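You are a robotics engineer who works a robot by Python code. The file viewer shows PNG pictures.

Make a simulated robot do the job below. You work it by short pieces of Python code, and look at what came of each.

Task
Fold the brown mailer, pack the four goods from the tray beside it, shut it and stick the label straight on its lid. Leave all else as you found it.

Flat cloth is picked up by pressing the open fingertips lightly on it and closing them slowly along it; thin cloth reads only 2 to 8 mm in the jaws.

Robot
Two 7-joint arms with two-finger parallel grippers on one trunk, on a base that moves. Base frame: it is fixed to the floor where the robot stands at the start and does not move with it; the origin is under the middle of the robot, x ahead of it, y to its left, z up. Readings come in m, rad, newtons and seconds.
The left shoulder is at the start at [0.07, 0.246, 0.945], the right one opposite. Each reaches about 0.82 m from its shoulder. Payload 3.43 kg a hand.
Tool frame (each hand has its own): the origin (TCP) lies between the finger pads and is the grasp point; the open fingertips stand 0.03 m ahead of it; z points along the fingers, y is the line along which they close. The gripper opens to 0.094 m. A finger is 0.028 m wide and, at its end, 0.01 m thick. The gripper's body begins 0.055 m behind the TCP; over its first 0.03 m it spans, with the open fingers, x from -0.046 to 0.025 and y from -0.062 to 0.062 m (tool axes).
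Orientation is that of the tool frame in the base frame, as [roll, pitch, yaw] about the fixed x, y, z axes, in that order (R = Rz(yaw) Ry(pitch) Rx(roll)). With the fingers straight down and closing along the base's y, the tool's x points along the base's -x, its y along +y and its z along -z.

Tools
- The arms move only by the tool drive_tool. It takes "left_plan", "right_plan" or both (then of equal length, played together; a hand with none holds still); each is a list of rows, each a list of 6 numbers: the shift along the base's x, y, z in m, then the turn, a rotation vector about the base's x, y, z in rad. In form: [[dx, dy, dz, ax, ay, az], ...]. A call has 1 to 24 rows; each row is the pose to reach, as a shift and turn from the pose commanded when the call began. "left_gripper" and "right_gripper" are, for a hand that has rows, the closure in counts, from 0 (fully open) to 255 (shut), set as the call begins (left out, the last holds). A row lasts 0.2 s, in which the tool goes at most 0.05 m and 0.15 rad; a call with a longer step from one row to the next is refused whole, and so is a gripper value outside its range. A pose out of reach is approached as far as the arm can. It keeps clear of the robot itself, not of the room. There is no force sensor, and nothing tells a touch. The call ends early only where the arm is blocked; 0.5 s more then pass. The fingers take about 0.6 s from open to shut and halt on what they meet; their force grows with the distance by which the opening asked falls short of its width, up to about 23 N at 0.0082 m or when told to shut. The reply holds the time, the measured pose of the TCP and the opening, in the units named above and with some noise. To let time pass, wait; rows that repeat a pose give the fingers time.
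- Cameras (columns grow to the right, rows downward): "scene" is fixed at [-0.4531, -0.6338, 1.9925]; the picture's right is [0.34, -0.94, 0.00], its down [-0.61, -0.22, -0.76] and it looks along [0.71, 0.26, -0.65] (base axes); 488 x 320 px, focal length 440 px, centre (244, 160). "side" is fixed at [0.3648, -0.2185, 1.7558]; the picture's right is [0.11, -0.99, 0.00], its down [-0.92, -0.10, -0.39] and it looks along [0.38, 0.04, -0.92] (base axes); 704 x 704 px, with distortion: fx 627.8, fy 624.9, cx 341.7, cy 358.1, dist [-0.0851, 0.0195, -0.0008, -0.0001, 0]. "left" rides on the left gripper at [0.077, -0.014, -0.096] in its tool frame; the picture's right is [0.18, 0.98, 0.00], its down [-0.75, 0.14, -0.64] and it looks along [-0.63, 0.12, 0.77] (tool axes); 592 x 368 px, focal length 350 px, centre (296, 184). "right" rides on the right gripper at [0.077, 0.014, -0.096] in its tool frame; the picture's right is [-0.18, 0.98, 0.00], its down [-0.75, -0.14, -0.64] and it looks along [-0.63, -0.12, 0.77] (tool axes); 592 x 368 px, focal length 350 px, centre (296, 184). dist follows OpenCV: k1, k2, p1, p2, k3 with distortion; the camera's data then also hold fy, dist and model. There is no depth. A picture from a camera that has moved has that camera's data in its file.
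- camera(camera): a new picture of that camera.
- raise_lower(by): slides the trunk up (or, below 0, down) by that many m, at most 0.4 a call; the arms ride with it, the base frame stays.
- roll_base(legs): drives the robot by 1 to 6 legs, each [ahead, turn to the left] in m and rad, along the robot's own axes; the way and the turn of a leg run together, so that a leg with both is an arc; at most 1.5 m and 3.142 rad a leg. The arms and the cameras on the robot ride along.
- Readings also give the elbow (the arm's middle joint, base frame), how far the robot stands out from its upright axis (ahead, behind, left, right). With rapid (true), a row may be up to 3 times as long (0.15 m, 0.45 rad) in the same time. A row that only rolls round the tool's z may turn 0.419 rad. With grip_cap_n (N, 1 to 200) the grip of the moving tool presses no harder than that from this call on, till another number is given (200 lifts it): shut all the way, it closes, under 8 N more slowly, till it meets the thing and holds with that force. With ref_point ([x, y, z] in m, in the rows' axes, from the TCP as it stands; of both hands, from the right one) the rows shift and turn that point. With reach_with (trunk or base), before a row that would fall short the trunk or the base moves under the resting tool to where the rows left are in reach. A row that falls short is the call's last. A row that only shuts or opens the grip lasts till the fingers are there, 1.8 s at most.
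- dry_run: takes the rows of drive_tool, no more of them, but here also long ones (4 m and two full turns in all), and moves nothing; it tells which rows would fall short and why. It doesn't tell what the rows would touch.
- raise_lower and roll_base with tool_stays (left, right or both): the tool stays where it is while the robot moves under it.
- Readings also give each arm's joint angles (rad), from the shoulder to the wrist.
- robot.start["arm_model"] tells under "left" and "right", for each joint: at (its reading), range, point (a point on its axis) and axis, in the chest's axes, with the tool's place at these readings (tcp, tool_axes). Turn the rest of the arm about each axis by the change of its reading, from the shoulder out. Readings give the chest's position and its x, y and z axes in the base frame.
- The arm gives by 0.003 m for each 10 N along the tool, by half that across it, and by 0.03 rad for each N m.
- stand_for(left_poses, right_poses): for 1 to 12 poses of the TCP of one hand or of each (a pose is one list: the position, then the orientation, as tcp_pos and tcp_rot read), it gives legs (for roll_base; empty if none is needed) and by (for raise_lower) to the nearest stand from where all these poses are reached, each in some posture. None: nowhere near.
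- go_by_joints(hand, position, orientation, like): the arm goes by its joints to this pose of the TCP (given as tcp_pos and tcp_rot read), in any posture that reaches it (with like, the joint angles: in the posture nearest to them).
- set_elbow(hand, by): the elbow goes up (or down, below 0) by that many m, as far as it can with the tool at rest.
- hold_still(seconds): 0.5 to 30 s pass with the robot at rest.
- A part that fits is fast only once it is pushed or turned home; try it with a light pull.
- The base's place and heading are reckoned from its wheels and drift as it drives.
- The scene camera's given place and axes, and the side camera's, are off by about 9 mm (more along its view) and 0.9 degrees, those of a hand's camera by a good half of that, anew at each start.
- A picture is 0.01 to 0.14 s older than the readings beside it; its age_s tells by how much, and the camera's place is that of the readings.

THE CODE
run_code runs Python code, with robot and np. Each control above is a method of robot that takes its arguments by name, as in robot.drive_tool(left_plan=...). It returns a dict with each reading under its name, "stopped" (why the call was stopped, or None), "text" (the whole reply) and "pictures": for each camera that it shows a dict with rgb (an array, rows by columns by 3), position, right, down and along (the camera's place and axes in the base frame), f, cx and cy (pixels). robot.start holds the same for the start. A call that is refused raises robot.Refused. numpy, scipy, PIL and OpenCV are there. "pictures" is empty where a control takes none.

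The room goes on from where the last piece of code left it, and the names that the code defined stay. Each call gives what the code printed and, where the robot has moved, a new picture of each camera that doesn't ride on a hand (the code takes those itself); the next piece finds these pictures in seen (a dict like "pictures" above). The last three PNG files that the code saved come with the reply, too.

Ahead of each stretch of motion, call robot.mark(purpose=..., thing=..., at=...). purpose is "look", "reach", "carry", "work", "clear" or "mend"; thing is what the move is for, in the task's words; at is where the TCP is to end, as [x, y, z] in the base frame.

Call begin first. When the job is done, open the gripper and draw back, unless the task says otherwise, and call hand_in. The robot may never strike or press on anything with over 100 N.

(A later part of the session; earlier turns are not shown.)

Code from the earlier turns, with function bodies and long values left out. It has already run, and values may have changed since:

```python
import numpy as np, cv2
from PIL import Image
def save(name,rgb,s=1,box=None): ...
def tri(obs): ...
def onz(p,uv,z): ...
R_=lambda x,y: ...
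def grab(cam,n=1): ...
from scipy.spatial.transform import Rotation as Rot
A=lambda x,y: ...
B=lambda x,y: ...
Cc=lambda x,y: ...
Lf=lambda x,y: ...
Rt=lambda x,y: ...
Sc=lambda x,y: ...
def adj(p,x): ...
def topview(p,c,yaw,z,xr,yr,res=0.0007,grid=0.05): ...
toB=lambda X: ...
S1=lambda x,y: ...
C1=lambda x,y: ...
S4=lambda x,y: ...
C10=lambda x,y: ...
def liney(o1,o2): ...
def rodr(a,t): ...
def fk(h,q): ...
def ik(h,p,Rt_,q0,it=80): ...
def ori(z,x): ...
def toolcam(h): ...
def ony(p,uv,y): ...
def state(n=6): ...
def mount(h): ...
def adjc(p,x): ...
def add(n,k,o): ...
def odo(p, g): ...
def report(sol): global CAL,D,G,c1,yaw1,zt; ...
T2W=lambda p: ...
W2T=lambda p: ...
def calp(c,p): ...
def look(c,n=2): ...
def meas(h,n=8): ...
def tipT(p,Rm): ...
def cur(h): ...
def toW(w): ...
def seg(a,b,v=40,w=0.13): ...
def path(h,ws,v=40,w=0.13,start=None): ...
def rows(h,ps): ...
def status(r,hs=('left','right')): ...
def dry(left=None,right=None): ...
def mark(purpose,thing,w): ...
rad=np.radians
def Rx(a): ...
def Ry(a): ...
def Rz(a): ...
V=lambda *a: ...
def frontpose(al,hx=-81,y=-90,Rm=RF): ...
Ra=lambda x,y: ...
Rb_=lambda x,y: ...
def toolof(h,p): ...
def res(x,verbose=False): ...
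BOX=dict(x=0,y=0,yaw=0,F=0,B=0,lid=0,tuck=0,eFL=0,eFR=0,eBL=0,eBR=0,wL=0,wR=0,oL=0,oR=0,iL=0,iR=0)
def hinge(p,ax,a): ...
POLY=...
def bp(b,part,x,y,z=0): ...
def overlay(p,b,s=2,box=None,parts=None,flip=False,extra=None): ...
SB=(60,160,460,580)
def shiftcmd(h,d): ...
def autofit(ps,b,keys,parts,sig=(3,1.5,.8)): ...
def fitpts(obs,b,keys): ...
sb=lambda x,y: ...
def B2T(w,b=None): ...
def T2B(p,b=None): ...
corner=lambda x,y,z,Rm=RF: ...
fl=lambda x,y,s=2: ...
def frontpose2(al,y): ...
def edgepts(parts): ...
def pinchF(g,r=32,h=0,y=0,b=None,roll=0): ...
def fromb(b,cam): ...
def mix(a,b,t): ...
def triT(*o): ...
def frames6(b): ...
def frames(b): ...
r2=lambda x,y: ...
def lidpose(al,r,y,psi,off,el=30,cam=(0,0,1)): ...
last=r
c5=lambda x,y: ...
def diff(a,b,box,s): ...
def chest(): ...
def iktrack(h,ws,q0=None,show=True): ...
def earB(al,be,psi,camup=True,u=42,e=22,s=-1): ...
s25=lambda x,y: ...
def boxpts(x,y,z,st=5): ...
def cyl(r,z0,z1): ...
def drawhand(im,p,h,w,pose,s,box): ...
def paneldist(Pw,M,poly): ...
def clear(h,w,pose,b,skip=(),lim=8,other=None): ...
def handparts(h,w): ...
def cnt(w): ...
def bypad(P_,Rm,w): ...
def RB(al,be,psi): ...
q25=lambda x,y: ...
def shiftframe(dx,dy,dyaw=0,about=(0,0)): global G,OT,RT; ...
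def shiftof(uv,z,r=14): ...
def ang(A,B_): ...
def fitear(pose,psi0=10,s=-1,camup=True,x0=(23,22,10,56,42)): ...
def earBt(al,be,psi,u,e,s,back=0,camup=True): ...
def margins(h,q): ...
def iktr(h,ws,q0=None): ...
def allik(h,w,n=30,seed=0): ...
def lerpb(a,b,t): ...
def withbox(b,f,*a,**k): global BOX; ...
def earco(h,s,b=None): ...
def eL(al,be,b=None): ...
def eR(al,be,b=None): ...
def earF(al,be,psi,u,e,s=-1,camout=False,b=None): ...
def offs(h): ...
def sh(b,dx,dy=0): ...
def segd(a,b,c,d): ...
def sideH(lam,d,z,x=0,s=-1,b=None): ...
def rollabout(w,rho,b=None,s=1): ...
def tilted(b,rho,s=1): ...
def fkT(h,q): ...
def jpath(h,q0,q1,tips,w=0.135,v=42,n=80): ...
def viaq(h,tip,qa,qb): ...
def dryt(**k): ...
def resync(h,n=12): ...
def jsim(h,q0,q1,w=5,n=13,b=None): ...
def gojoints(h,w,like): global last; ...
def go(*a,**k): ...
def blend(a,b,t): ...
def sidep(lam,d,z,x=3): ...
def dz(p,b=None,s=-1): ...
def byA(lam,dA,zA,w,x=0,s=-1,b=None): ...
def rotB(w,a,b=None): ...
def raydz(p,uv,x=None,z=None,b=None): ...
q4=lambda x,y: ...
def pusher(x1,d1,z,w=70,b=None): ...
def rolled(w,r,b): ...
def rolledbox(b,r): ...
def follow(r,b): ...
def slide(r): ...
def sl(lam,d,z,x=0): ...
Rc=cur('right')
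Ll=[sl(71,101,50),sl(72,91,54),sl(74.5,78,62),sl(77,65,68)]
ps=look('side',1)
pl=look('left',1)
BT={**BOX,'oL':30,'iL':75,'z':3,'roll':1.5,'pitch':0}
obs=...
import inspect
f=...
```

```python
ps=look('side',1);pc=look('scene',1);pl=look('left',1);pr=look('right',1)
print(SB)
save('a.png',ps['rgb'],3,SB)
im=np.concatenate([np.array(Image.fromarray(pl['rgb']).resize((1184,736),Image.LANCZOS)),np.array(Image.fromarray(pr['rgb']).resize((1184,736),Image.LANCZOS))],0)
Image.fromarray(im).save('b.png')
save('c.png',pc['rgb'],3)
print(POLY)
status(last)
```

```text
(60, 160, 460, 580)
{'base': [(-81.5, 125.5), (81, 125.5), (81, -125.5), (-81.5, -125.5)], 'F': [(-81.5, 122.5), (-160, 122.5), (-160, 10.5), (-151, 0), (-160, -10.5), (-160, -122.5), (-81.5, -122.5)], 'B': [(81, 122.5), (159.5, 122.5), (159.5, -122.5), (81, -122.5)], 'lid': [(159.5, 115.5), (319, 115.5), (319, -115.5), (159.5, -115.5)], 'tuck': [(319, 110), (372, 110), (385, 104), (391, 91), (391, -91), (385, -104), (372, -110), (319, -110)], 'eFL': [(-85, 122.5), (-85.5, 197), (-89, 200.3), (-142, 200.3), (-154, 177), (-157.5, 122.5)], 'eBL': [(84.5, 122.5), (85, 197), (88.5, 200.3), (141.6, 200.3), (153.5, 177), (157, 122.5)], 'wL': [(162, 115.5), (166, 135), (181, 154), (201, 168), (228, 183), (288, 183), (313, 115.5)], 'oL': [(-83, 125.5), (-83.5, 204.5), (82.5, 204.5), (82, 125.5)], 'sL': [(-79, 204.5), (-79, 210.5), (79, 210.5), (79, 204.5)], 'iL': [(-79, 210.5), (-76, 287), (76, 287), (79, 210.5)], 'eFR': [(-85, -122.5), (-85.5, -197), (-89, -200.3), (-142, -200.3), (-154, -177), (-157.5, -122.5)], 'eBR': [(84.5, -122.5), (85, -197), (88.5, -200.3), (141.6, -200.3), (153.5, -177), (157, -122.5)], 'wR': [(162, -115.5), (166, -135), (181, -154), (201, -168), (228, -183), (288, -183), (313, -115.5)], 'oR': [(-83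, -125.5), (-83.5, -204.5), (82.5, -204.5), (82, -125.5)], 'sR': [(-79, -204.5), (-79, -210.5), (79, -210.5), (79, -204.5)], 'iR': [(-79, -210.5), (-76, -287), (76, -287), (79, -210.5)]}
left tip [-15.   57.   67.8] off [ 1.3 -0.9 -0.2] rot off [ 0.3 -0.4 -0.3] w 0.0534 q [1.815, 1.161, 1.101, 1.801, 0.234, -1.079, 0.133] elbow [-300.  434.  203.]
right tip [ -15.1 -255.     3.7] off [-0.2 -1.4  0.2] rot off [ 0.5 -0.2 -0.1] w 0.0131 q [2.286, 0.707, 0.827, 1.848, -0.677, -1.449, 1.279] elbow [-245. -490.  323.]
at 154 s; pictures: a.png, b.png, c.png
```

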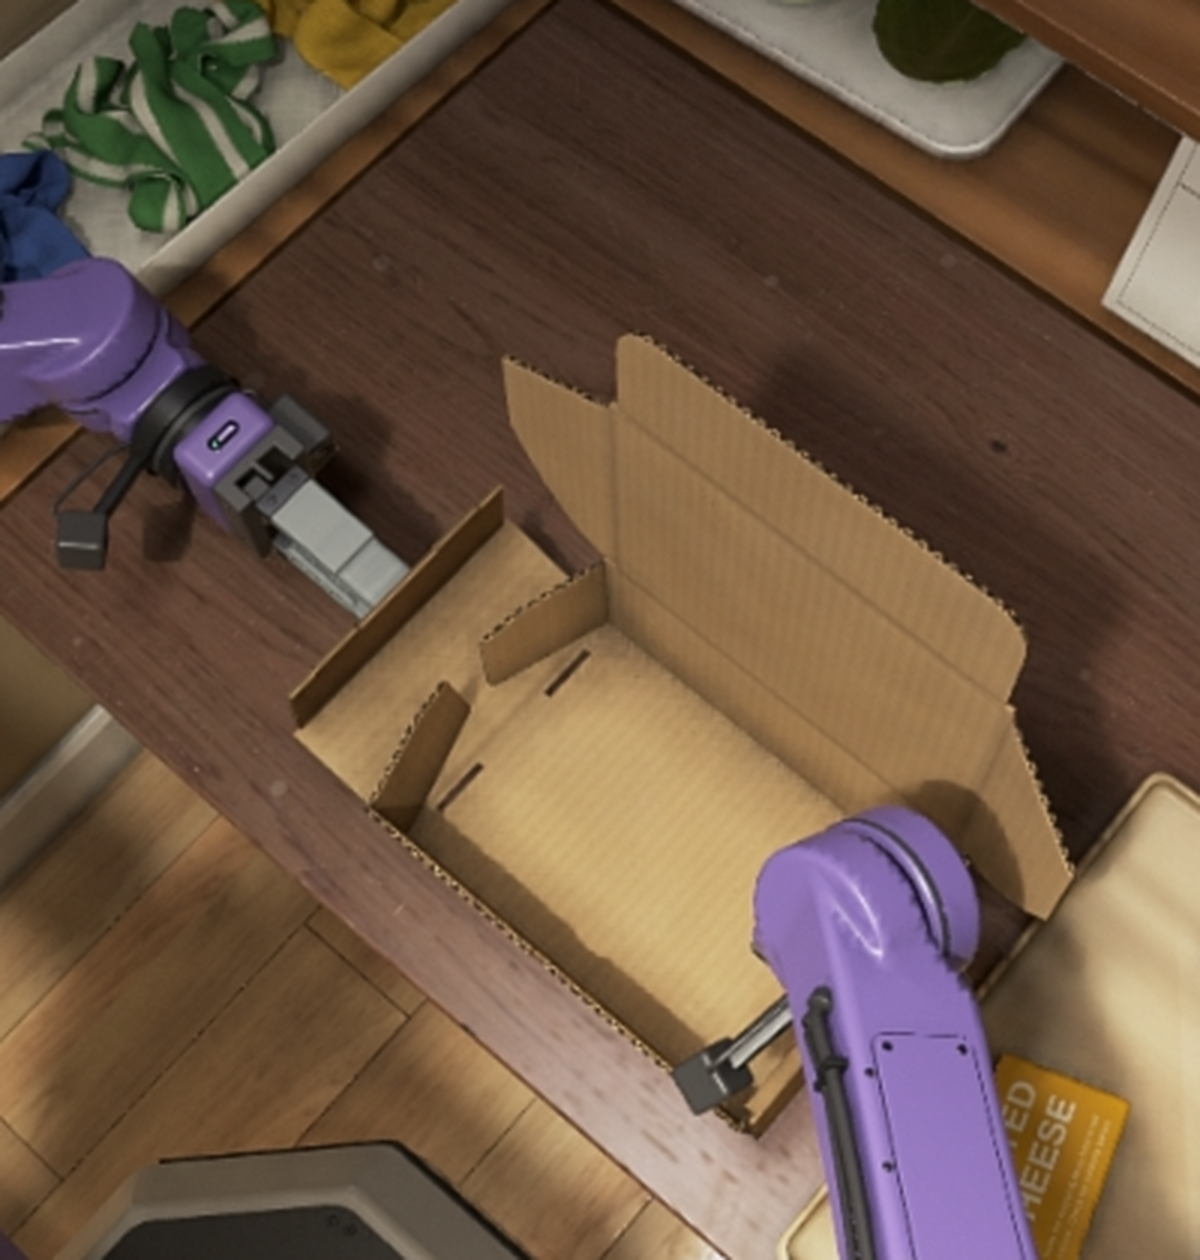

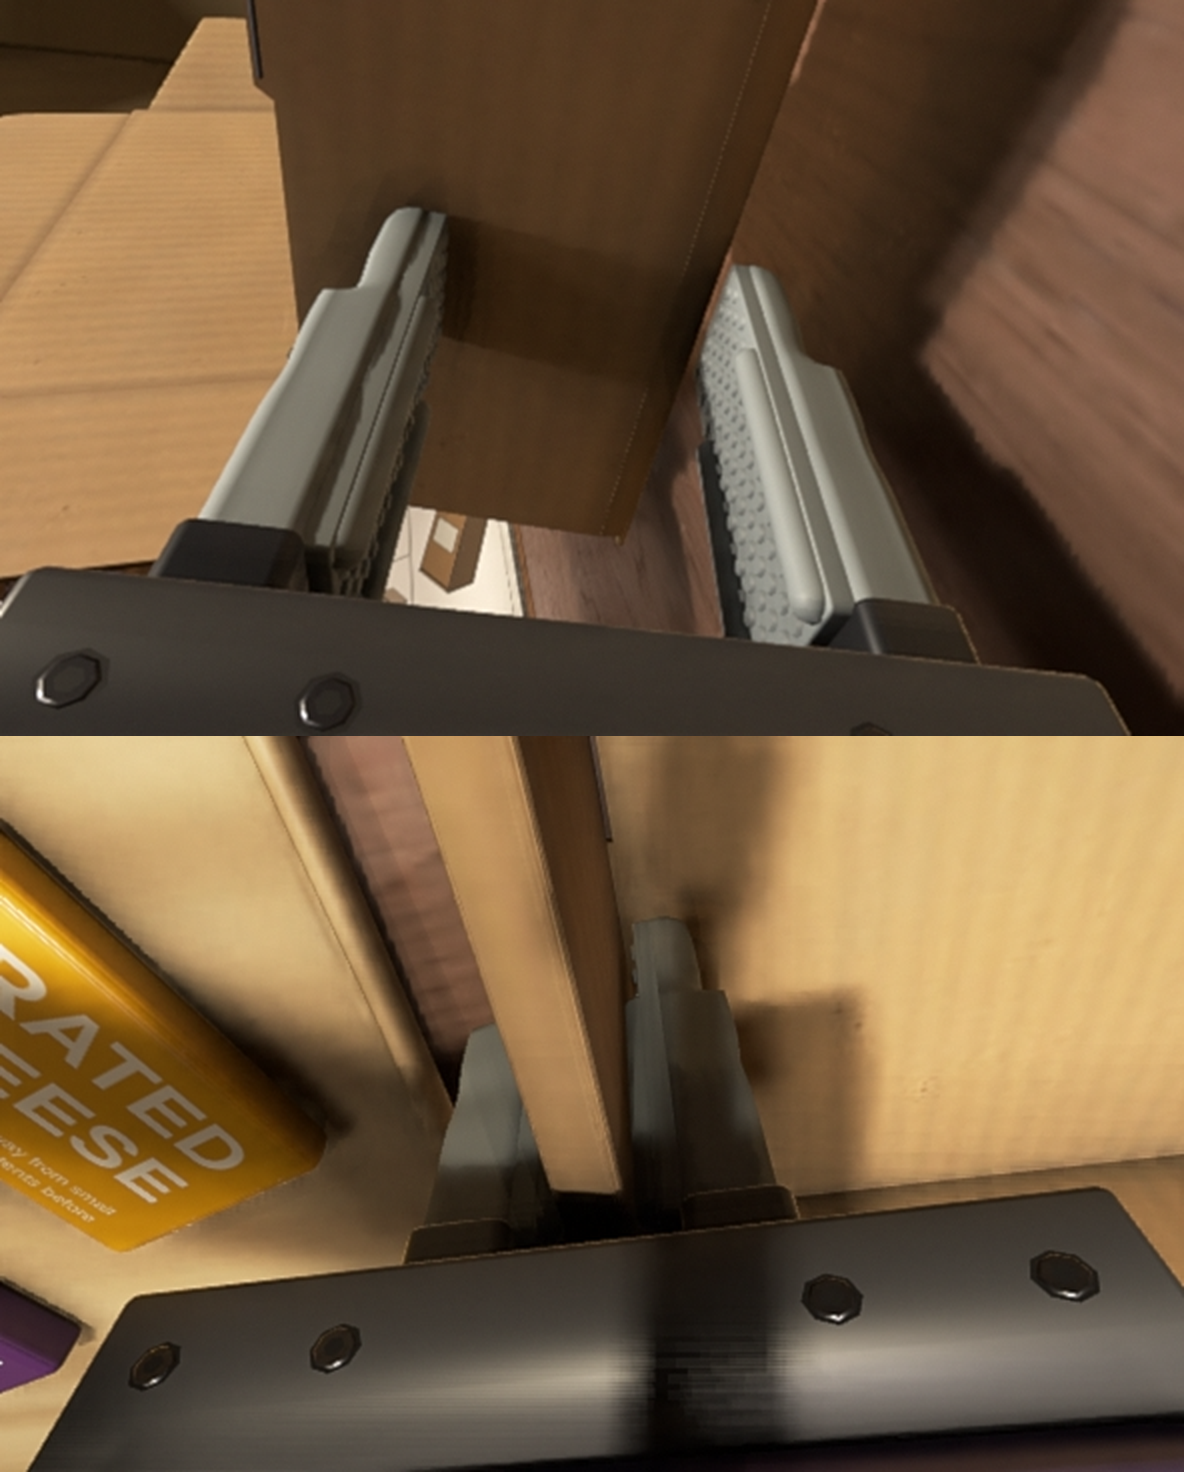

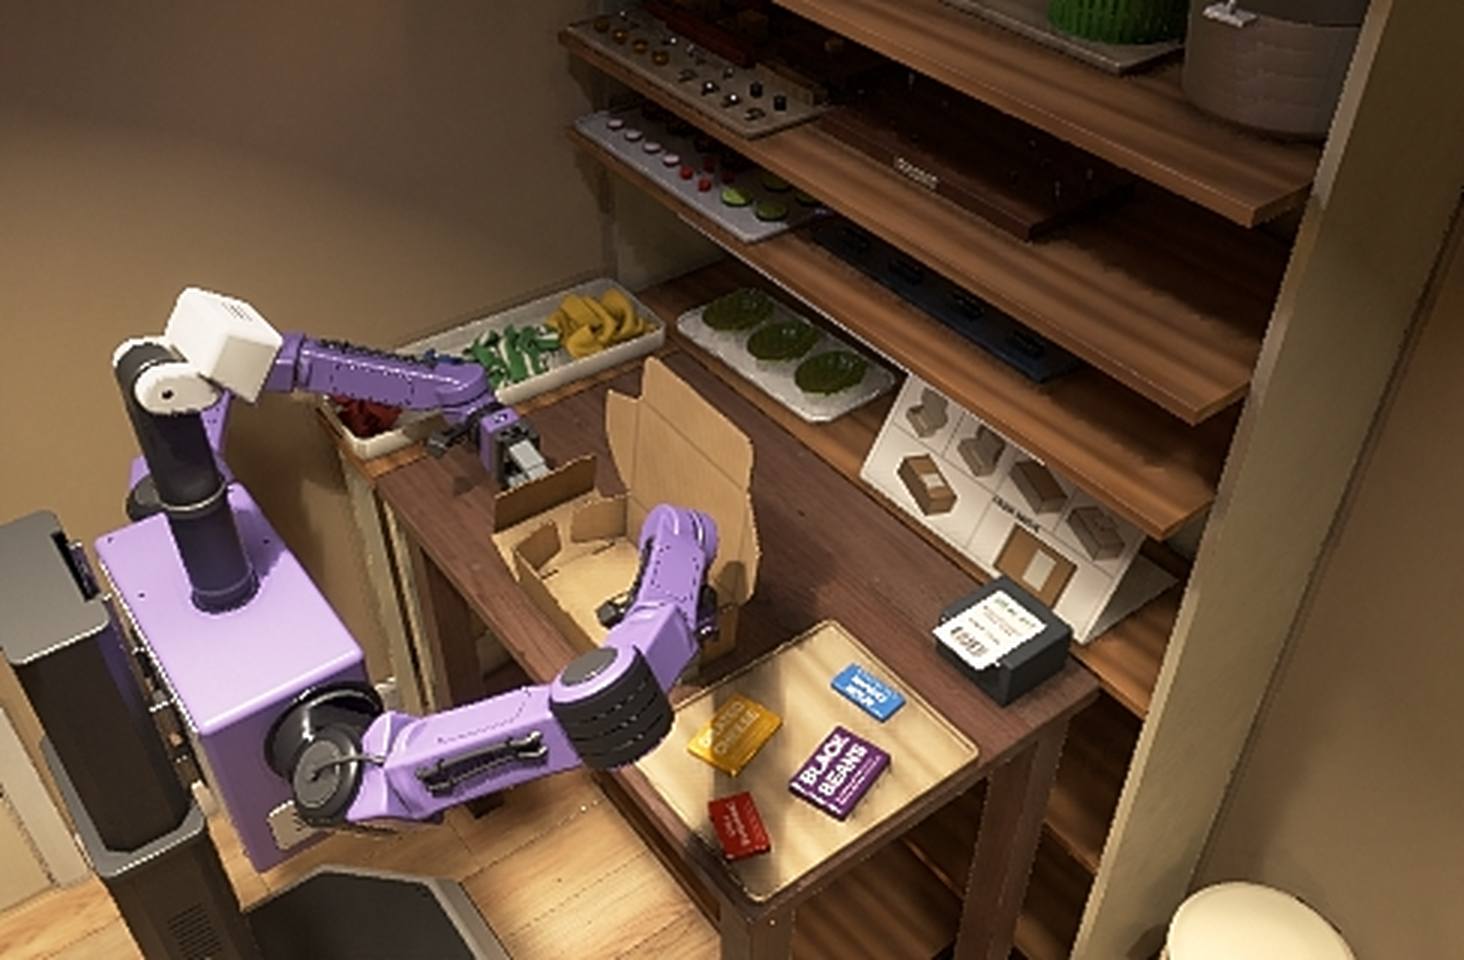

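```python
B0={**BT,'z':0,'roll':0,'x':-15.5,'y':-131.8,'yaw':0.5}
def sideface(phi,i,b=B0,s=1):
    "2D (d,z): points and directions of the outer faces"
    k='L' if s>0 else 'R';bb={**b,'o'+k:phi,'i'+k:i}
    g=lambda part,y,z:dz_(bp(bb,part+k,0,s*y,z),s)
    return dict(o0=g('o',125.5,-2.4),o1=g('o',204.5,-2.4),i0=g('i',210.5,-2.4),i1=g('i',287,-2.4),j0=g('i',210.5,0),j1=g('i',287,0),p0=g('o',125.5,0),p1=g('o',204.5,0))
def dz_(p,s=1,b=None): q=T2B(p,b or B0);return V(s*q[1]-125.5,q[2])
def vgrip(phi,i,lam,w,b=B0,e=0.7):
    f=sideface(phi,i,b);u=V(np.cos(rad(lam)),-np.sin(rad(lam)))*(w/2+e)
    n=lambda a,c:V(-(c-a)[1],(c-a)[0])/np.linalg.norm(c-a)
    n1=n(f['o0'],f['o1']);n2=n(f['i0'],f['i1'])
    c=np.linalg.solve(np.array([n1,n2]),[n1@(f['o0']-u),n2@(f['i0']+u)])
    return c,np.linalg.norm(c+u-f['o1'])*np.sign((c+u-f['o1'])@(f['o0']-f['o1'])),np.linalg.norm(c-u-f['i0'])
for W in (84,87,90):
  for e in (73,80,90,100,110):
    bb={**B0,'B':W,'eBL':e};print(W,e,'top',dz_(bp(bb,'eBL',153.5,177,-2.4)).round(1),'chamfer',dz_(bp(bb,'eBL',141.6,200.3,-2.4)).round(1),'bottom',dz_(bp(bb,'eBL',85,197,-2.4)).round(1))
# current state
print({k:v.round(1) for k,v in sideface(27,77,BT).items()}, dz(cur('left')[0],B0,1))
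from scipy.optimize import brentq
for phi in (25,27,31,35,40,45,50,55,60):
    def pt(i,r=70): f=sideface(phi,i);return f['j0']+(f['j1']-f['j0'])*r/76.5
    i=brentq(lambda i:pt(i,66)[1]-74,95,150)
    lam=min(70,95-phi);c,ra,rb=vgrip(phi,i,lam,54)
    print(phi,round(i,1),'contact',pt(i,66).round(1),'tip',pt(i,76.5).round(1),'lam',lam,c.round(1),round(ra),round(rb))
```

```text
84 73 top [14.1 76.3] chamfer [20.9 66.8] bottom [19.9 10.2]
84 80 top [ 7.6 76.5] chamfer [11.7 67.1] bottom [11.1 10.4]
84 90 top [-1.8 76.6] chamfer [-1.8 67.2] bottom [-1.8 10.6]
84 100 top [-11.3  76.5] chamfer [-15.3  67.1] bottom [-14.8  10.5]
84 110 top [-20.5  76.3] chamfer [-28.5  66.8] bottom [-27.4  10.1]
87 73 top [14.1 73.9] chamfer [20.9 63.2] bottom [19.9  6.5]
87 80 top [ 7.6 74. ] chamfer [11.7 63.3] bottom [11.1  6.6]
87 90 top [-1.8 74.1] chamfer [-1.8 63.4] bottom [-1.8  6.7]
87 100 top [-11.3  74. ] chamfer [-15.3  63.3] bottom [-14.8   6.6]
87 110 top [-20.5  73.9] chamfer [-28.5  63.2] bottom [-27.4   6.5]
90 73 top [14.1 71.3] chamfer [20.9 59.4] bottom [19.9  2.8]
90 80 top [ 7.6 71.3] chamfer [11.7 59.4] bottom [11.1  2.8]
90 90 top [-1.8 71.3] chamfer [-1.8 59.4] bottom [-1.8  2.8]
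90 100 top [-11.3  71.3] chamfer [-15.3  59.4] bottom [-14.8   2.8]
90 110 top [-20.5  71.3] chamfer [-28.5  59.4] bottom [-27.4   2.8]
{'o0': array([1., 6.]), 'o1': array([70.2, 44. ]), 'i0': array([73.1, 51. ]), 'i1': array([ 52.3, 124.6]), 'j0': array([70.8, 50.3]), 'j1': array([ 50. , 123.9]), 'p0': array([-0.2,  8.1]), 'p1': array([69.1, 46.1])} [ 0.9 64.2 68. ]
25 121.1 contact [16.6 74. ] tip [ 7.9 79.9] lam 70 [35.6 44.5] 30 56
27 121.6 contact [13.6 74. ] tip [ 4.7 79.5] lam 68 [33.4 45.4] 31 57
31 122.4 contact [ 8. 74.] tip [-1.4 78.7] lam 64 [29.3 47.2] 31 57
35 122.7 contact [ 2.5 74. ] tip [-7.2 78. ] lam 60 [25.5 48.9] 32 57
40 122.6 contact [-4. 74.] tip [-14.   77.1] lam 55 [21.1 50.9] 32 57
45 122.1 contact [-10.4  74. ] tip [-20.6  76.3] lam 50 [16.9 53.1] 31 57
50 121.1 contact [-16.7  74. ] tip [-27.1  75.6] lam 45 [12.9 55.3] 30 56
55 119.6 contact [-23.  74.] tip [-33.5  75. ] lam 40 [ 8.9 57.6] 28 55
60 117.6 contact [-29.4  74. ] tip [-39.9  74.4] lam 35 [ 4.9 60. ] 26 55
at 154 s; pictures: none, as the robot has not moved
```

```python
def lifted(f): return {**B0,'z':4.29*f,'roll':1.8*f}
def VG(phi,i,lam,w=54,f=0,dd=0,dzz=0):
    c=vgrip(phi,i,lam,w,lifted(f))[0];return sideH(lam,c[0]+dd,c[1]+dzz,s=1,b=B0)
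ws=[VG(27,88,75,f=.8),VG(27,100,72,f=.5),VG(27,111,70,f=.25),VG(27,121,68)]
for w_,st in zip(ws,(88,100,111,121)):
    print(dz(w_[0],B0,1),clear('left',54,w_,{**B0,'oL':27,'iL':st},skip=('oL','iL','sL'),lim=8))
L=path('left',ws,v=10,w=0.06);print(len(L))
print(dryt(left=L))
```

```text
[-0.  57.9 66. ] []
[ 0.  50.3 59.1] []
[-0.  42.4 52.5] []
[-0.  34.  45.8] ['f-/eFL 6', 'f-/eBL 5']
7
every row is in reach
at 154 s; pictures: scene, side
```

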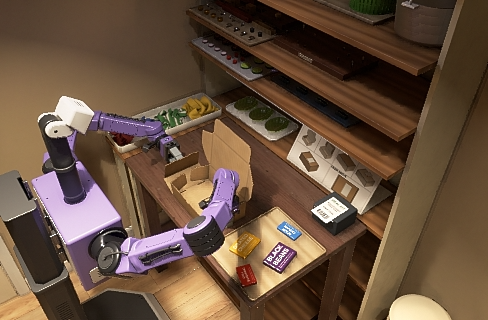

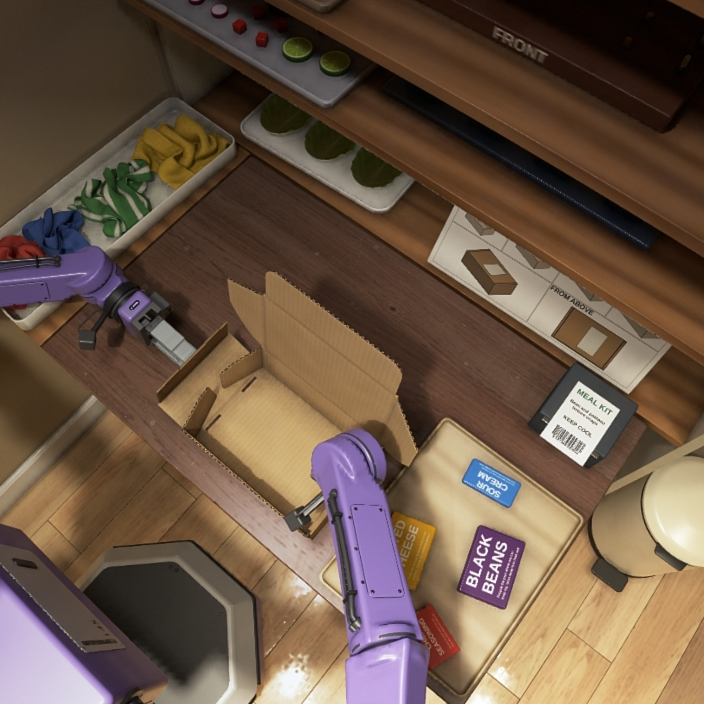

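```python
def shots(hand='left'):
    global ps,pl,pr
    ps=look('side',1);pl=look('left',1);pr=look('right',1)
    save('a.png',ps['rgb'],3,SB)
    ims=[np.array(Image.fromarray(p['rgb']).resize((1184,736),Image.LANCZOS)) for p in ((pl,pr) if hand=='both' else (pl,) if hand=='left' else (pr,))]
    Image.fromarray(np.concatenate(ims,0)).save('b.png')
mark('work','left side wall of the mailer',ws[-1])
go(left=L,right=[cur('right')])
shots()
```

```text
left tip [-16.2  44.8  50.6] off [ 0.7 17.   4.9] rot off [ 1.9 -0.5 -0.2] w 0.0534 q [1.936, 1.087, 1.014, 1.822, 0.045, -0.998, 0.271] elbow [-286.  420.  223.]
right tip [ -16.4 -264.4    5.5] off [ -1.5 -10.8   2. ] rot off [-0.8 -0.2 -0.2] w 0.0135 q [2.292, 0.712, 0.815, 1.845, -0.681, -1.468, 1.278] elbow [-246. -487.  319.]
t 155.8
at 156 s; pictures: scene, side, a.png, b.png
```

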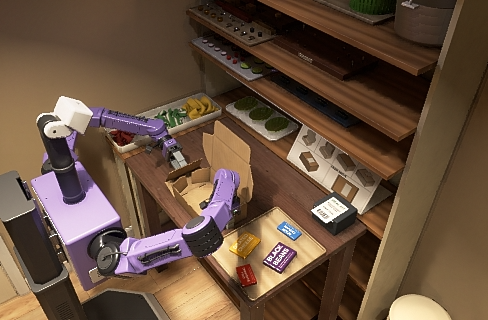

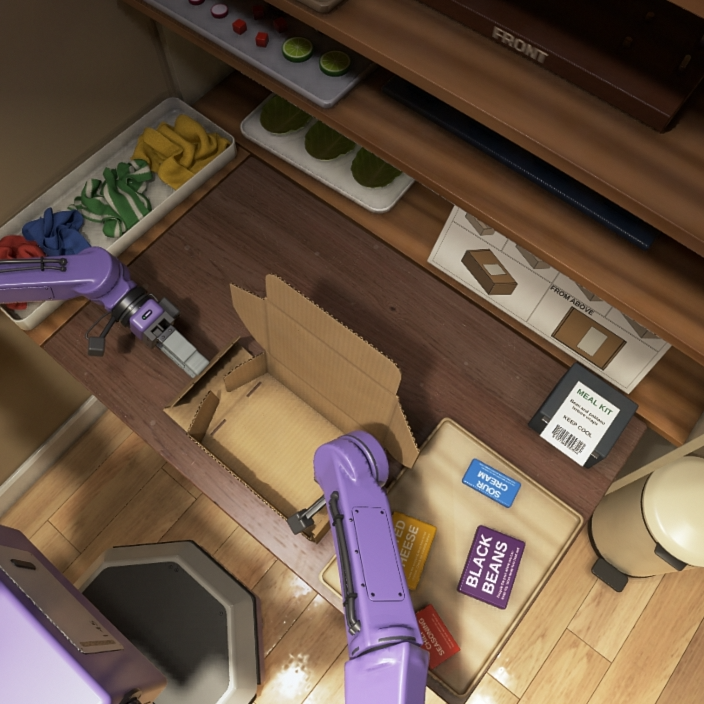

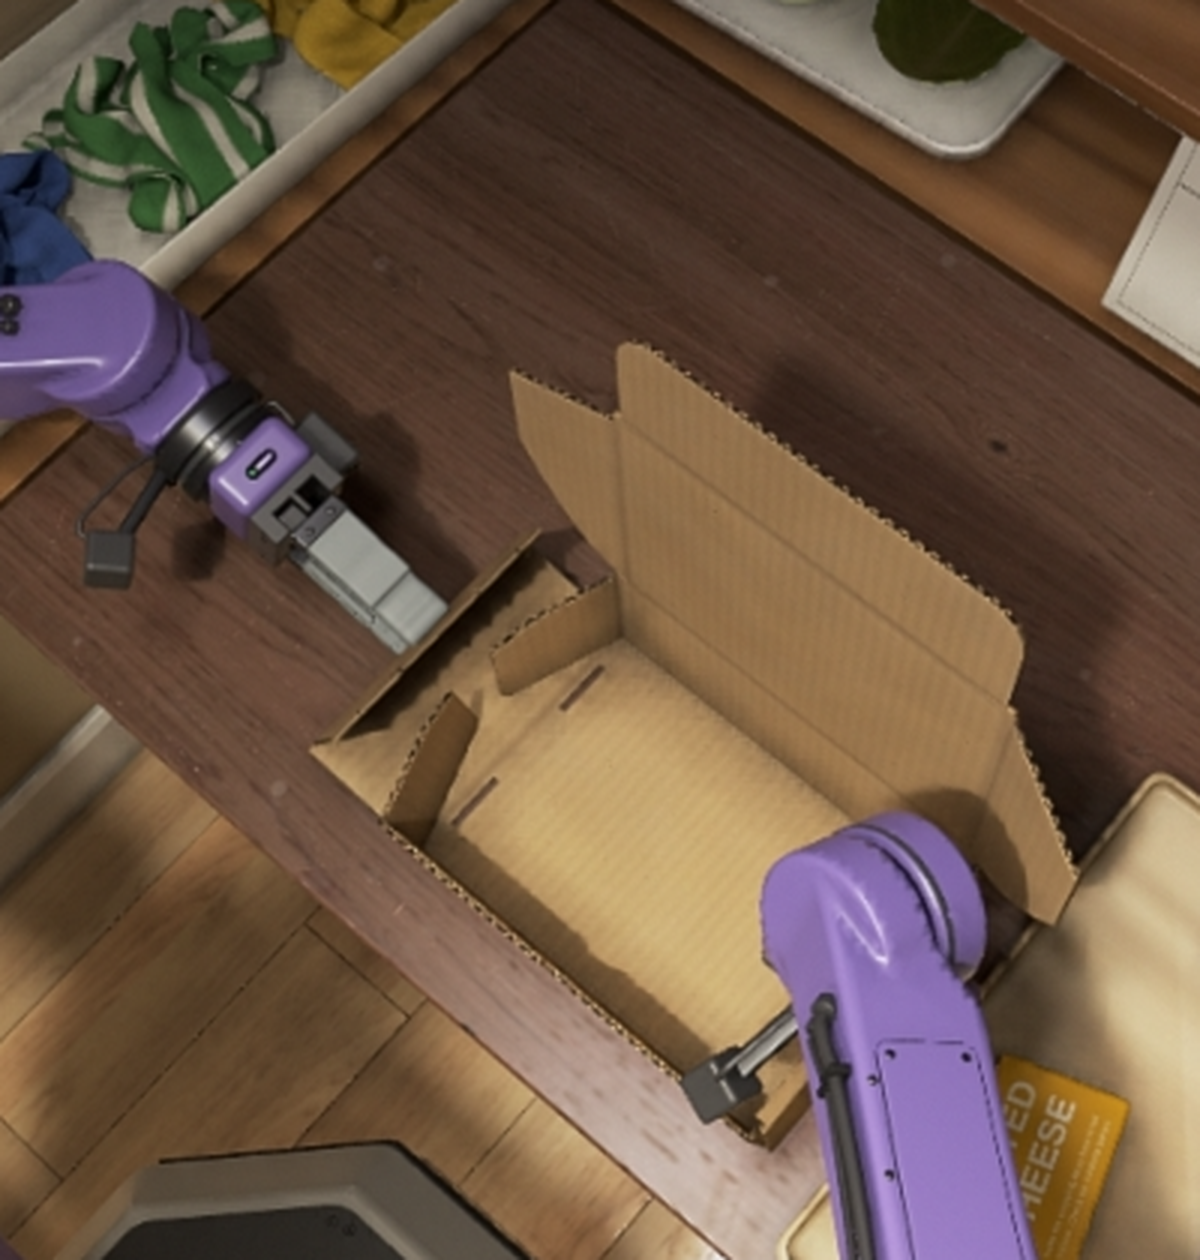

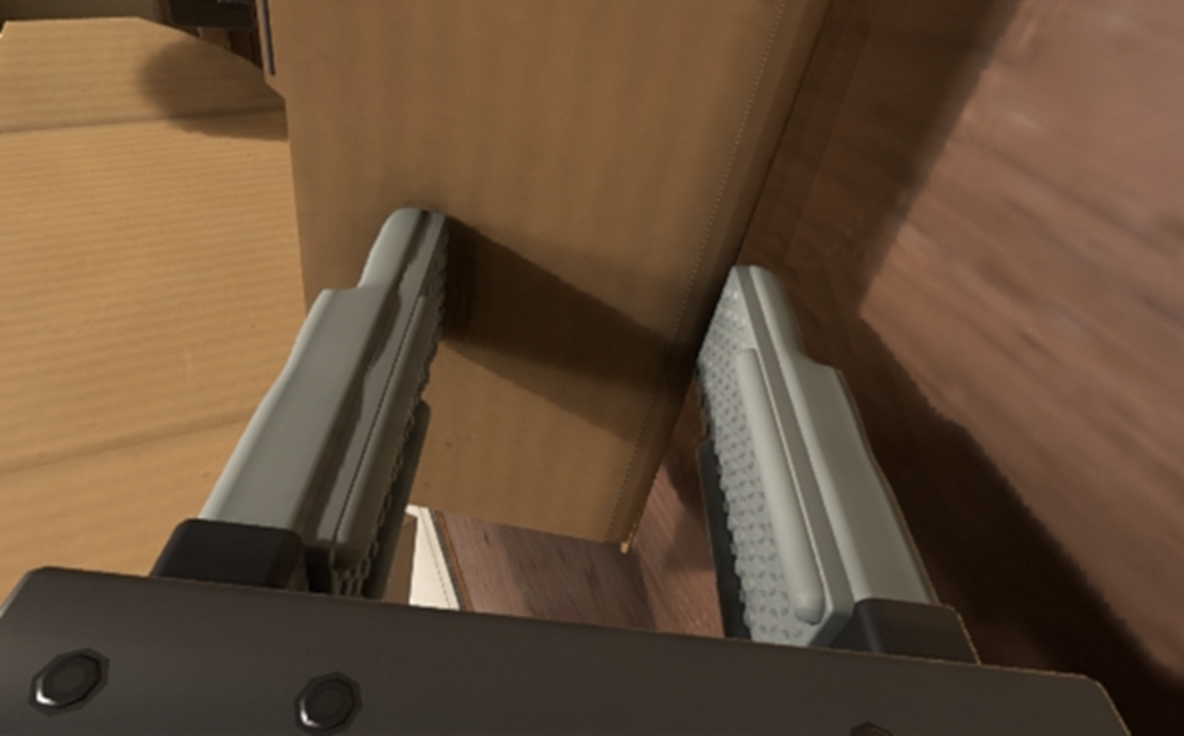

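```python
bk=sideH(69,66,52,s=1,b=B0)
mark('mend','left side wall of the mailer',bk)
go(left=path('left',[bk],v=16),right=[cur('right')])
shots()
```

```text
left tip [-16.8  59.8  54.8] off [0.4 0.1 2.8] rot off [ 0.4 -0.6 -0.2] w 0.054 q [1.916, 1.14, 1.023, 1.819, 0.093, -1.049, 0.234] elbow [-299.  429.  217.]
right tip [ -16.1 -255.2    3. ] off [-1.2 -1.6 -0.5] rot off [-0.5 -0.3 -0.1] w 0.013 q [2.29, 0.695, 0.824, 1.848, -0.679, -1.454, 1.29] elbow [-242. -483.  321.]
t 157.5
at 158 s; pictures: scene, side, a.png, b.png
```

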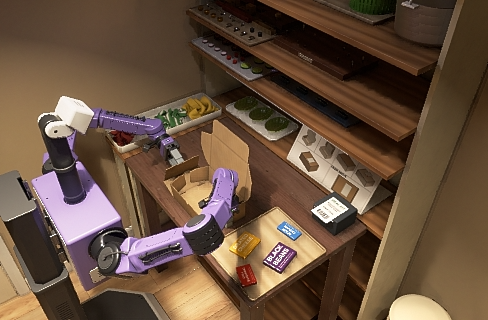

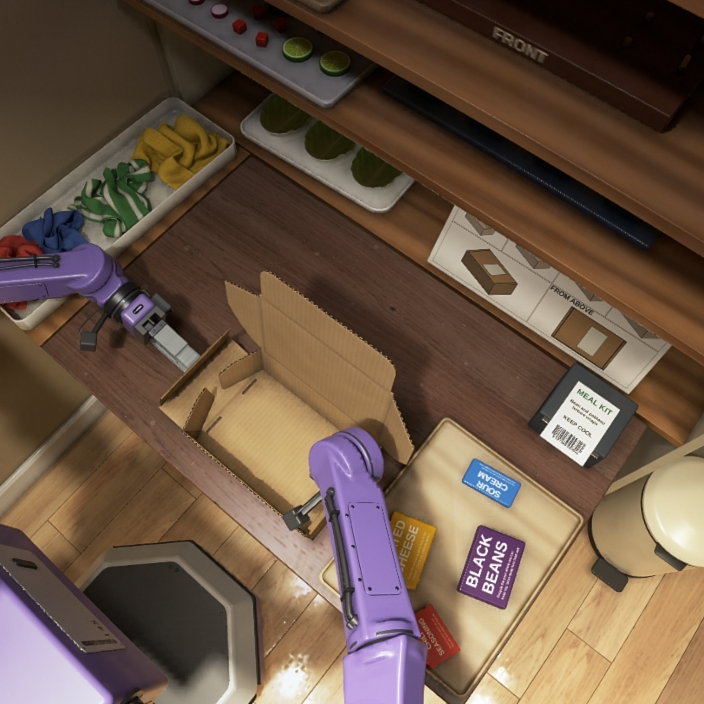

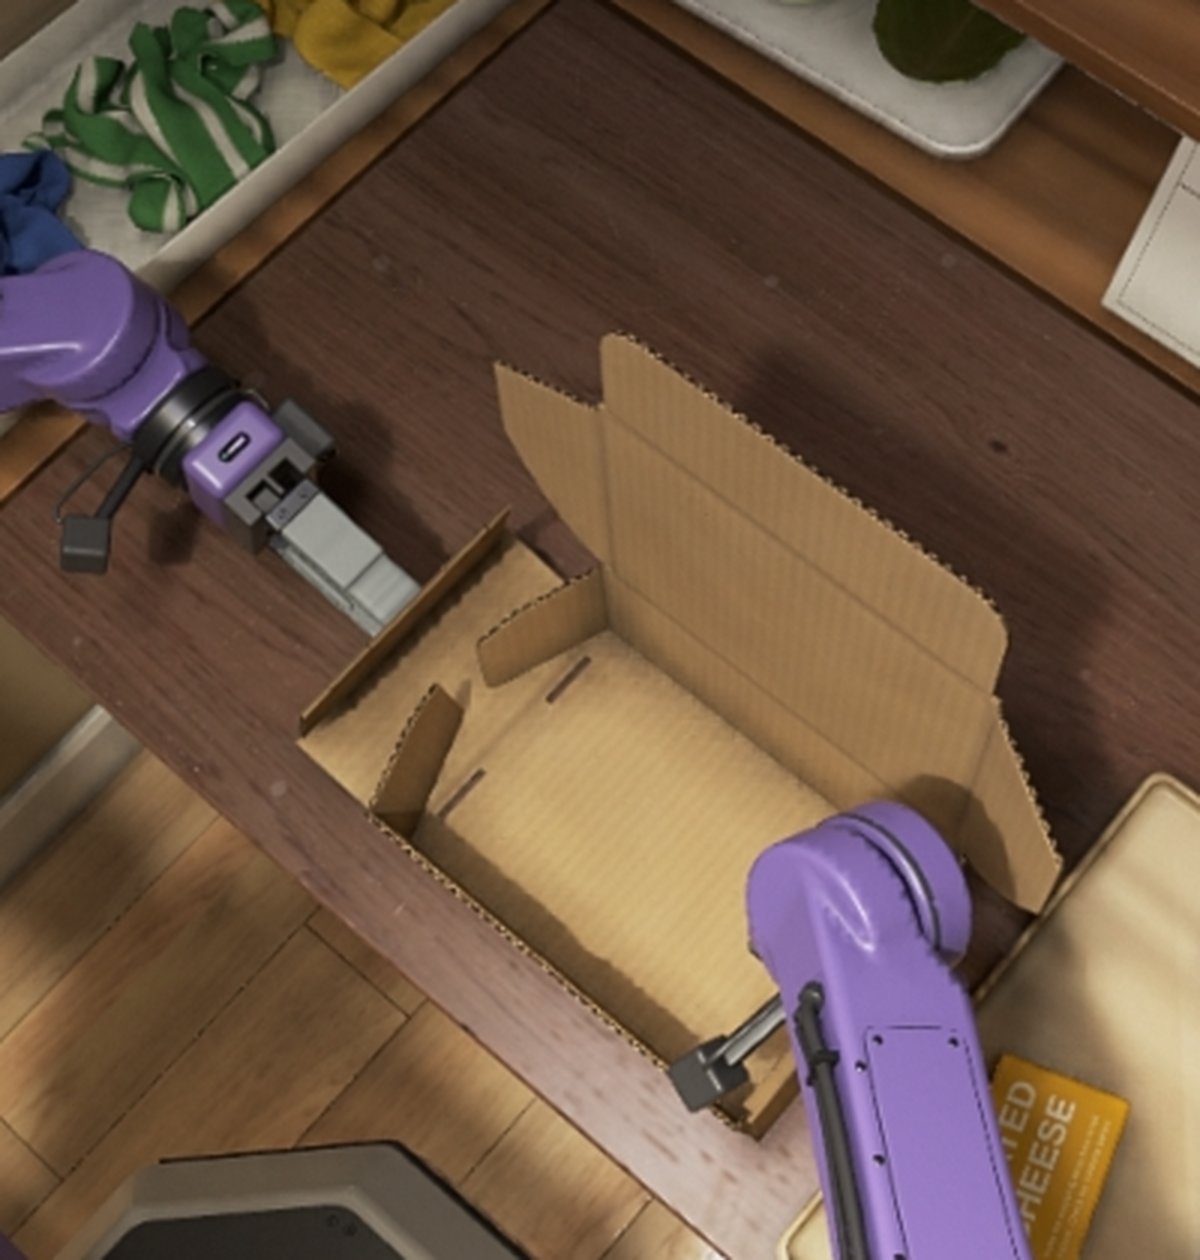

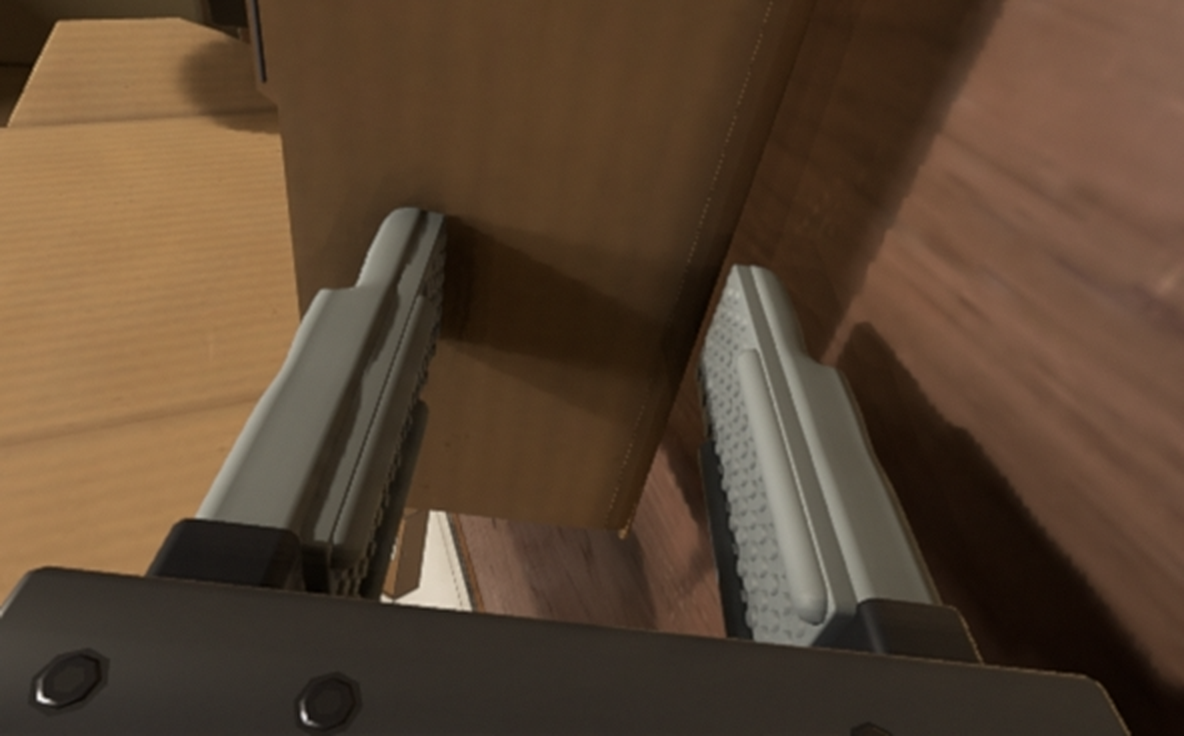

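```python
obs=[(ps,sb(299,741),'oL',(-83.5,204.5)),(ps,sb(518,541),'oL',(82.5,204.5)),(ps,sb(301,718),'iL',(-76,287)),(ps,sb(509,508),'iL',(76,287)),
(ps,sb(442,815),'base',(-60,119.7)),(ps,sb(483,771),'base',(-27,119.7)),(ps,sb(549,700),'base',(27,119.7)),(ps,sb(588,658),'base',(60,119.7)),
(ps,sb(603,406),'lid',(319,115.5)),(ps,sb(996,697),'lid',(319,-115.5)),(ps,sb(478,643),'eBL',(141.6,200.3)),(ps,sb(487,686),'eBL',(85,199)),(ps,sb(437,686),'eFL',(-142,200.3)),(ps,sb(463,705),'eFL',(-85.5,199)),(ps,sb(370,810),'eFL',(-157.5,122.5)),
(pl,r2(621,540),'oL',(82.5,204.5,-2.4))]
u=fitpts(obs,{**B0,'oL':20,'iL':88},['x','y','yaw','F','B','eBL','eFL','oL','iL']);print(u)
BT={**B0,**u}
print({k:v.round(1) for k,v in sideface(BT['oL'],BT['iL'],BT).items()})
m=meas('left') if 0 else tipT(np.array(last['left_tcp_pos']),Rot.from_euler('xyz',last['left_tcp_rot']).as_matrix())
for yy in (-37,-27,27,37): print(yy,dz_(m[0]+m[1]@V(0,yy,0)).round(1))
Image.fromarray(overlay(pl,BT,2,parts=['oL','sL','iL'])).save('b.png');Image.fromarray(overlay(ps,BT,3,SB)).save('a.png')
```

```text
res [-0.6  0.1 -3.9 -4.6  1.2 -1.   0.7 -1.  -0.1 -0.6 -0.  -0.6 -0.  -0.5  0.2 -0.5 -0.7 -1.2  1.8  1.9 -0.6 -0.1  0.7  0.1 -0.2 -1.6  0.2  1.8  0.   1.   0.5
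 -2. ]
{'x': -16.97, 'y': -132.18, 'yaw': -0.09, 'F': 83.66, 'B': 83.88, 'eBL': 70.6, 'eFL': 69.78, 'oL': 21.83, 'iL': 89.99}
{'o0': array([ 0.1, -2.3]), 'o1': array([73.4, 27.1]), 'i0': array([76.4, 34.1]), 'i1': array([ 48. , 105.2]), 'j0': array([74.2, 33.2]), 'j1': array([ 45.8, 104.3]), 'p0': array([-0.8, -0.1]), 'p1': array([72.5, 29.3])}
-37 [52.7 89.3]
-27 [56.3 80. ]
27 [76.  29.7]
37 [79.6 20.4]
at 158 s; pictures: b.png, a.png
```

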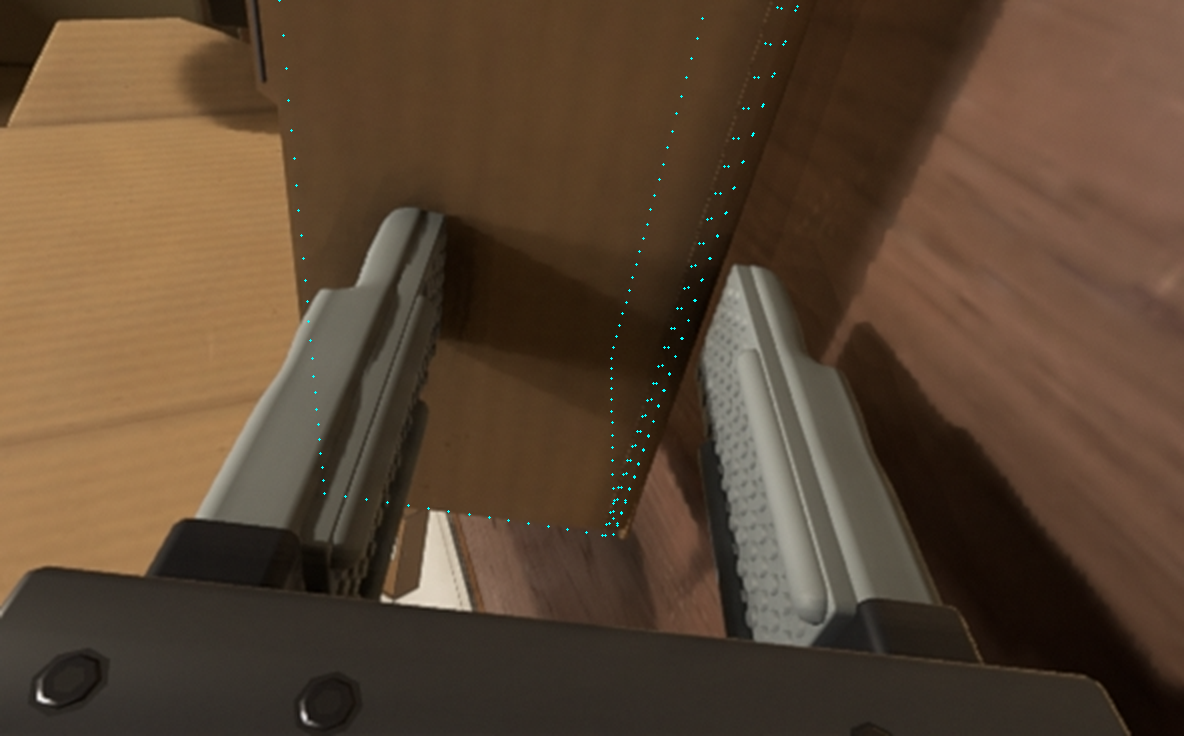

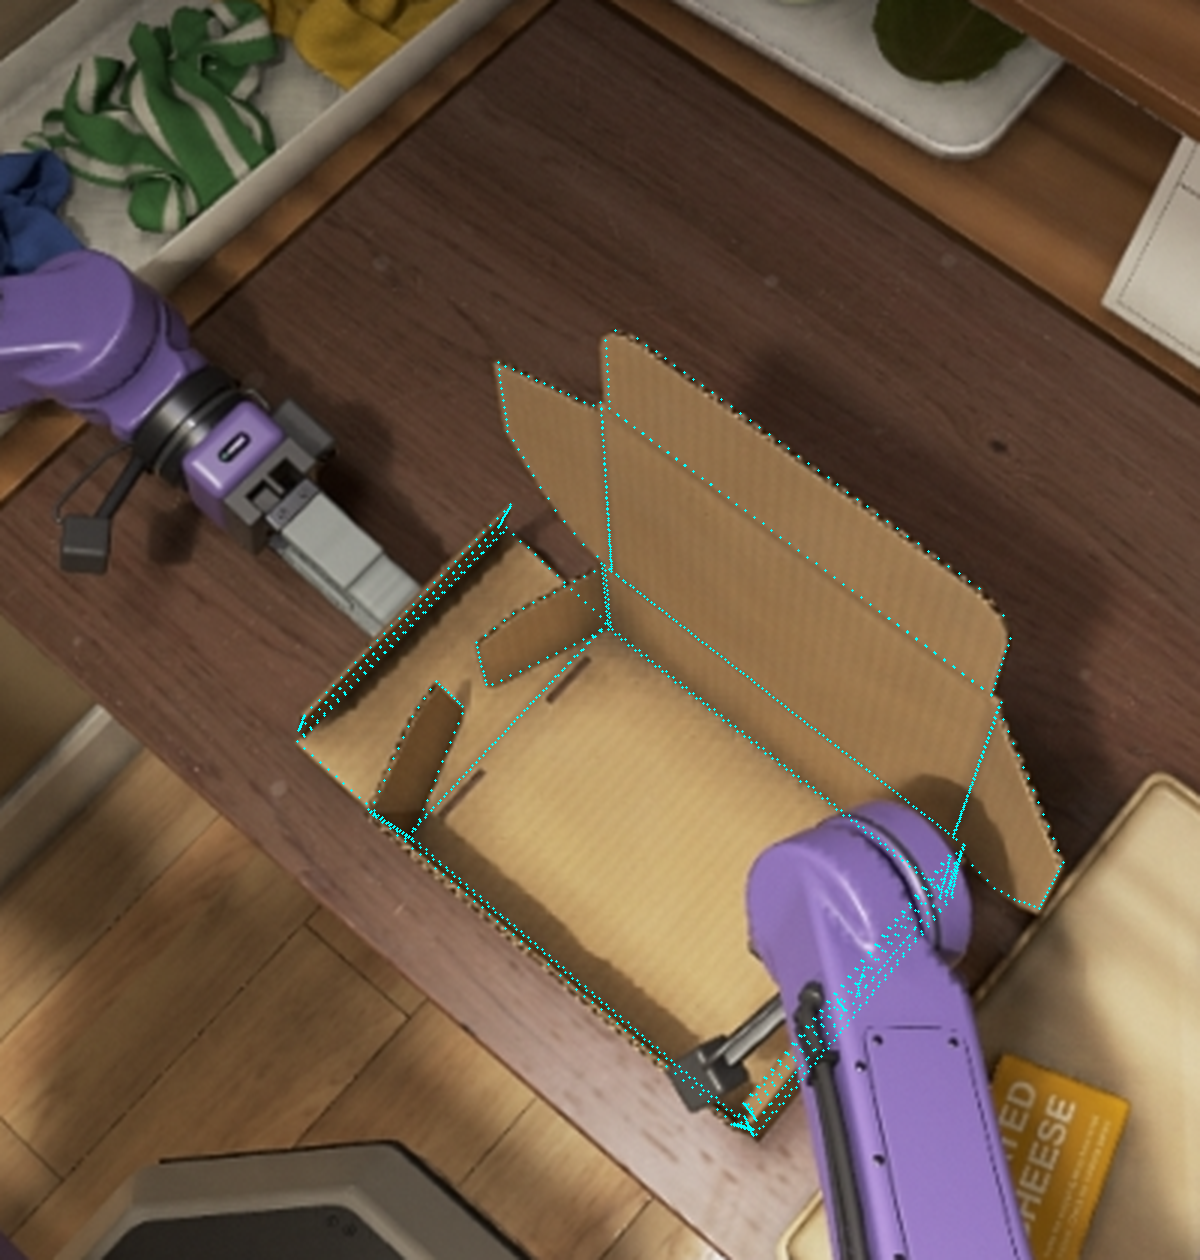

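```python
B0={**BT}
def Upt(phi,i,r=51.5,press=1.5):
    f=sideface(phi,i,B0);t=(f['i1']-f['i0'])/76.5;return f['i0']+t*r+V(-t[1],t[0])*press
def UF(phi,i,lam,w,r=51.5,press=1.5):
    c=Upt(phi,i,r,press)+V(np.cos(rad(lam)),-np.sin(rad(lam)))*(w/2+1.5);return sideH(lam,c[0],c[1],s=1,b=B0)
def lowgap(ps_,w,phi,i):
    f=frames({**B0,'oL':phi,'iL':i});P_=handparts('left',w)['f+'][0]@ps_[1].T+ps_[0]
    return round(min(paneldist(P_,f[n],POLY[n]).min() for n in ('oL','sL')),1),round(P_[:,2].min()+2.4,1)
for e in (70,80,90,100,110,120):
    bb={**B0,'eBL':e};print(e,'top',dz_(bp(bb,'eBL',153.5,177,-2.4)).round(1),'chamfer',dz_(bp(bb,'eBL',141.6,200.3,-2.4)).round(1),'bottom',dz_(bp(bb,'eBL',85,199,-2.4)).round(1))
for phi,i,lam in ((22,90,69),(22,100,69),(22,110,69),(22,119,69)):
    p_=UF(phi,i,lam,64);print(phi,i,lam,dz(p_[0],B0,1),lowgap(p_,64,phi,i))
for phi in (22,25,28,31,35,40,45,50,55,60):
    def pt(i,r): f=sideface(phi,i,B0);return f['j0']+(f['j1']-f['j0'])*r/76.5
    i=brentq(lambda i:pt(i,67)[1]-75,95,150);lam=min(69,93-phi);p_=UF(phi,i,lam,64)
    print(phi,round(i,1),lam,'contact',pt(i,67).round(1),'tip',pt(i,76.5).round(1),dz(p_[0],B0,1),lowgap(p_,64,phi,i))
```

```text
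70 top [16.8 76.3] chamfer [24.7 66.8] bottom [24.3 10.4]
80 top [ 7.6 76.6] chamfer [11.7 67.2] bottom [11.5 10.8]
90 top [-1.8 76.7] chamfer [-1.8 67.3] bottom [-1.8 10.9]
100 top [-11.3  76.6] chamfer [-15.3  67.2] bottom [-15.1  10.8]
110 top [-20.5  76.4] chamfer [-28.5  66.9] bottom [-28.   10.5]
120 top [-29.2  76. ] chamfer [-40.9  66.3] bottom [-40.2   9.9]
22 90 69 [-0.  68.  50.3] (np.float64(10.4), np.float64(13.5))
22 100 69 [-0.  59.6 46.3] (np.float64(10.5), np.float64(9.5))
22 110 69 [-0.  51.9 41. ] (np.float64(11.5), np.float64(4.2))
22 119 69 [-0.  45.9 35.2] (np.float64(14.5), np.float64(-1.6))
22 119.6 69 contact [20.8 75. ] tip [13.4 80.9] [-0.  45.6 34.8] (np.float64(14.8), np.float64(-2.0))
25 120.6 68 contact [16.1 75. ] tip [ 8.3 80.4] [ 0.  42.  35.9] (np.float64(15.7), np.float64(-0.6))
28 121.4 65 contact [11.6 75. ] tip [ 3.5 79.8] [ 0.  39.6 37.5] (np.float64(16.0), np.float64(1.8))
31 121.8 62 contact [ 7.4 75. ] tip [-1.1 79.3] [ 0.  37.3 39.1] (np.float64(16.3), np.float64(4.5))
35 122.1 58 contact [ 1.9 75. ] tip [-6.9 78.7] [-0.  34.3 41.4] (np.float64(16.4), np.float64(8.2))
40 122.0 53 contact [-4.7 75. ] tip [-13.8  77.9] [ 0.  30.5 44.3] (np.float64(16.3), np.float64(13.2))
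45 121.4 48 contact [-11.2  75. ] tip [-20.4  77.2] [-0.  26.5 47.3] (np.float64(16.1), np.float64(18.5))
50 120.3 43 contact [-17.5  75. ] tip [-26.9  76.6] [ 0.  22.4 50.4] (np.float64(15.6), np.float64(24.2))
55 118.8 38 contact [-23.9  75. ] tip [-33.4  76. ] [-0.  18.  53.6] (np.float64(15.0), np.float64(30.1))
60 116.8 33 contact [-30.3  75. ] tip [-39.8  75.5] [ 0.  13.3 56.8] (np.float64(14.2), np.float64(36.3))
at 158 s; pictures: none, as the robot has not moved
```

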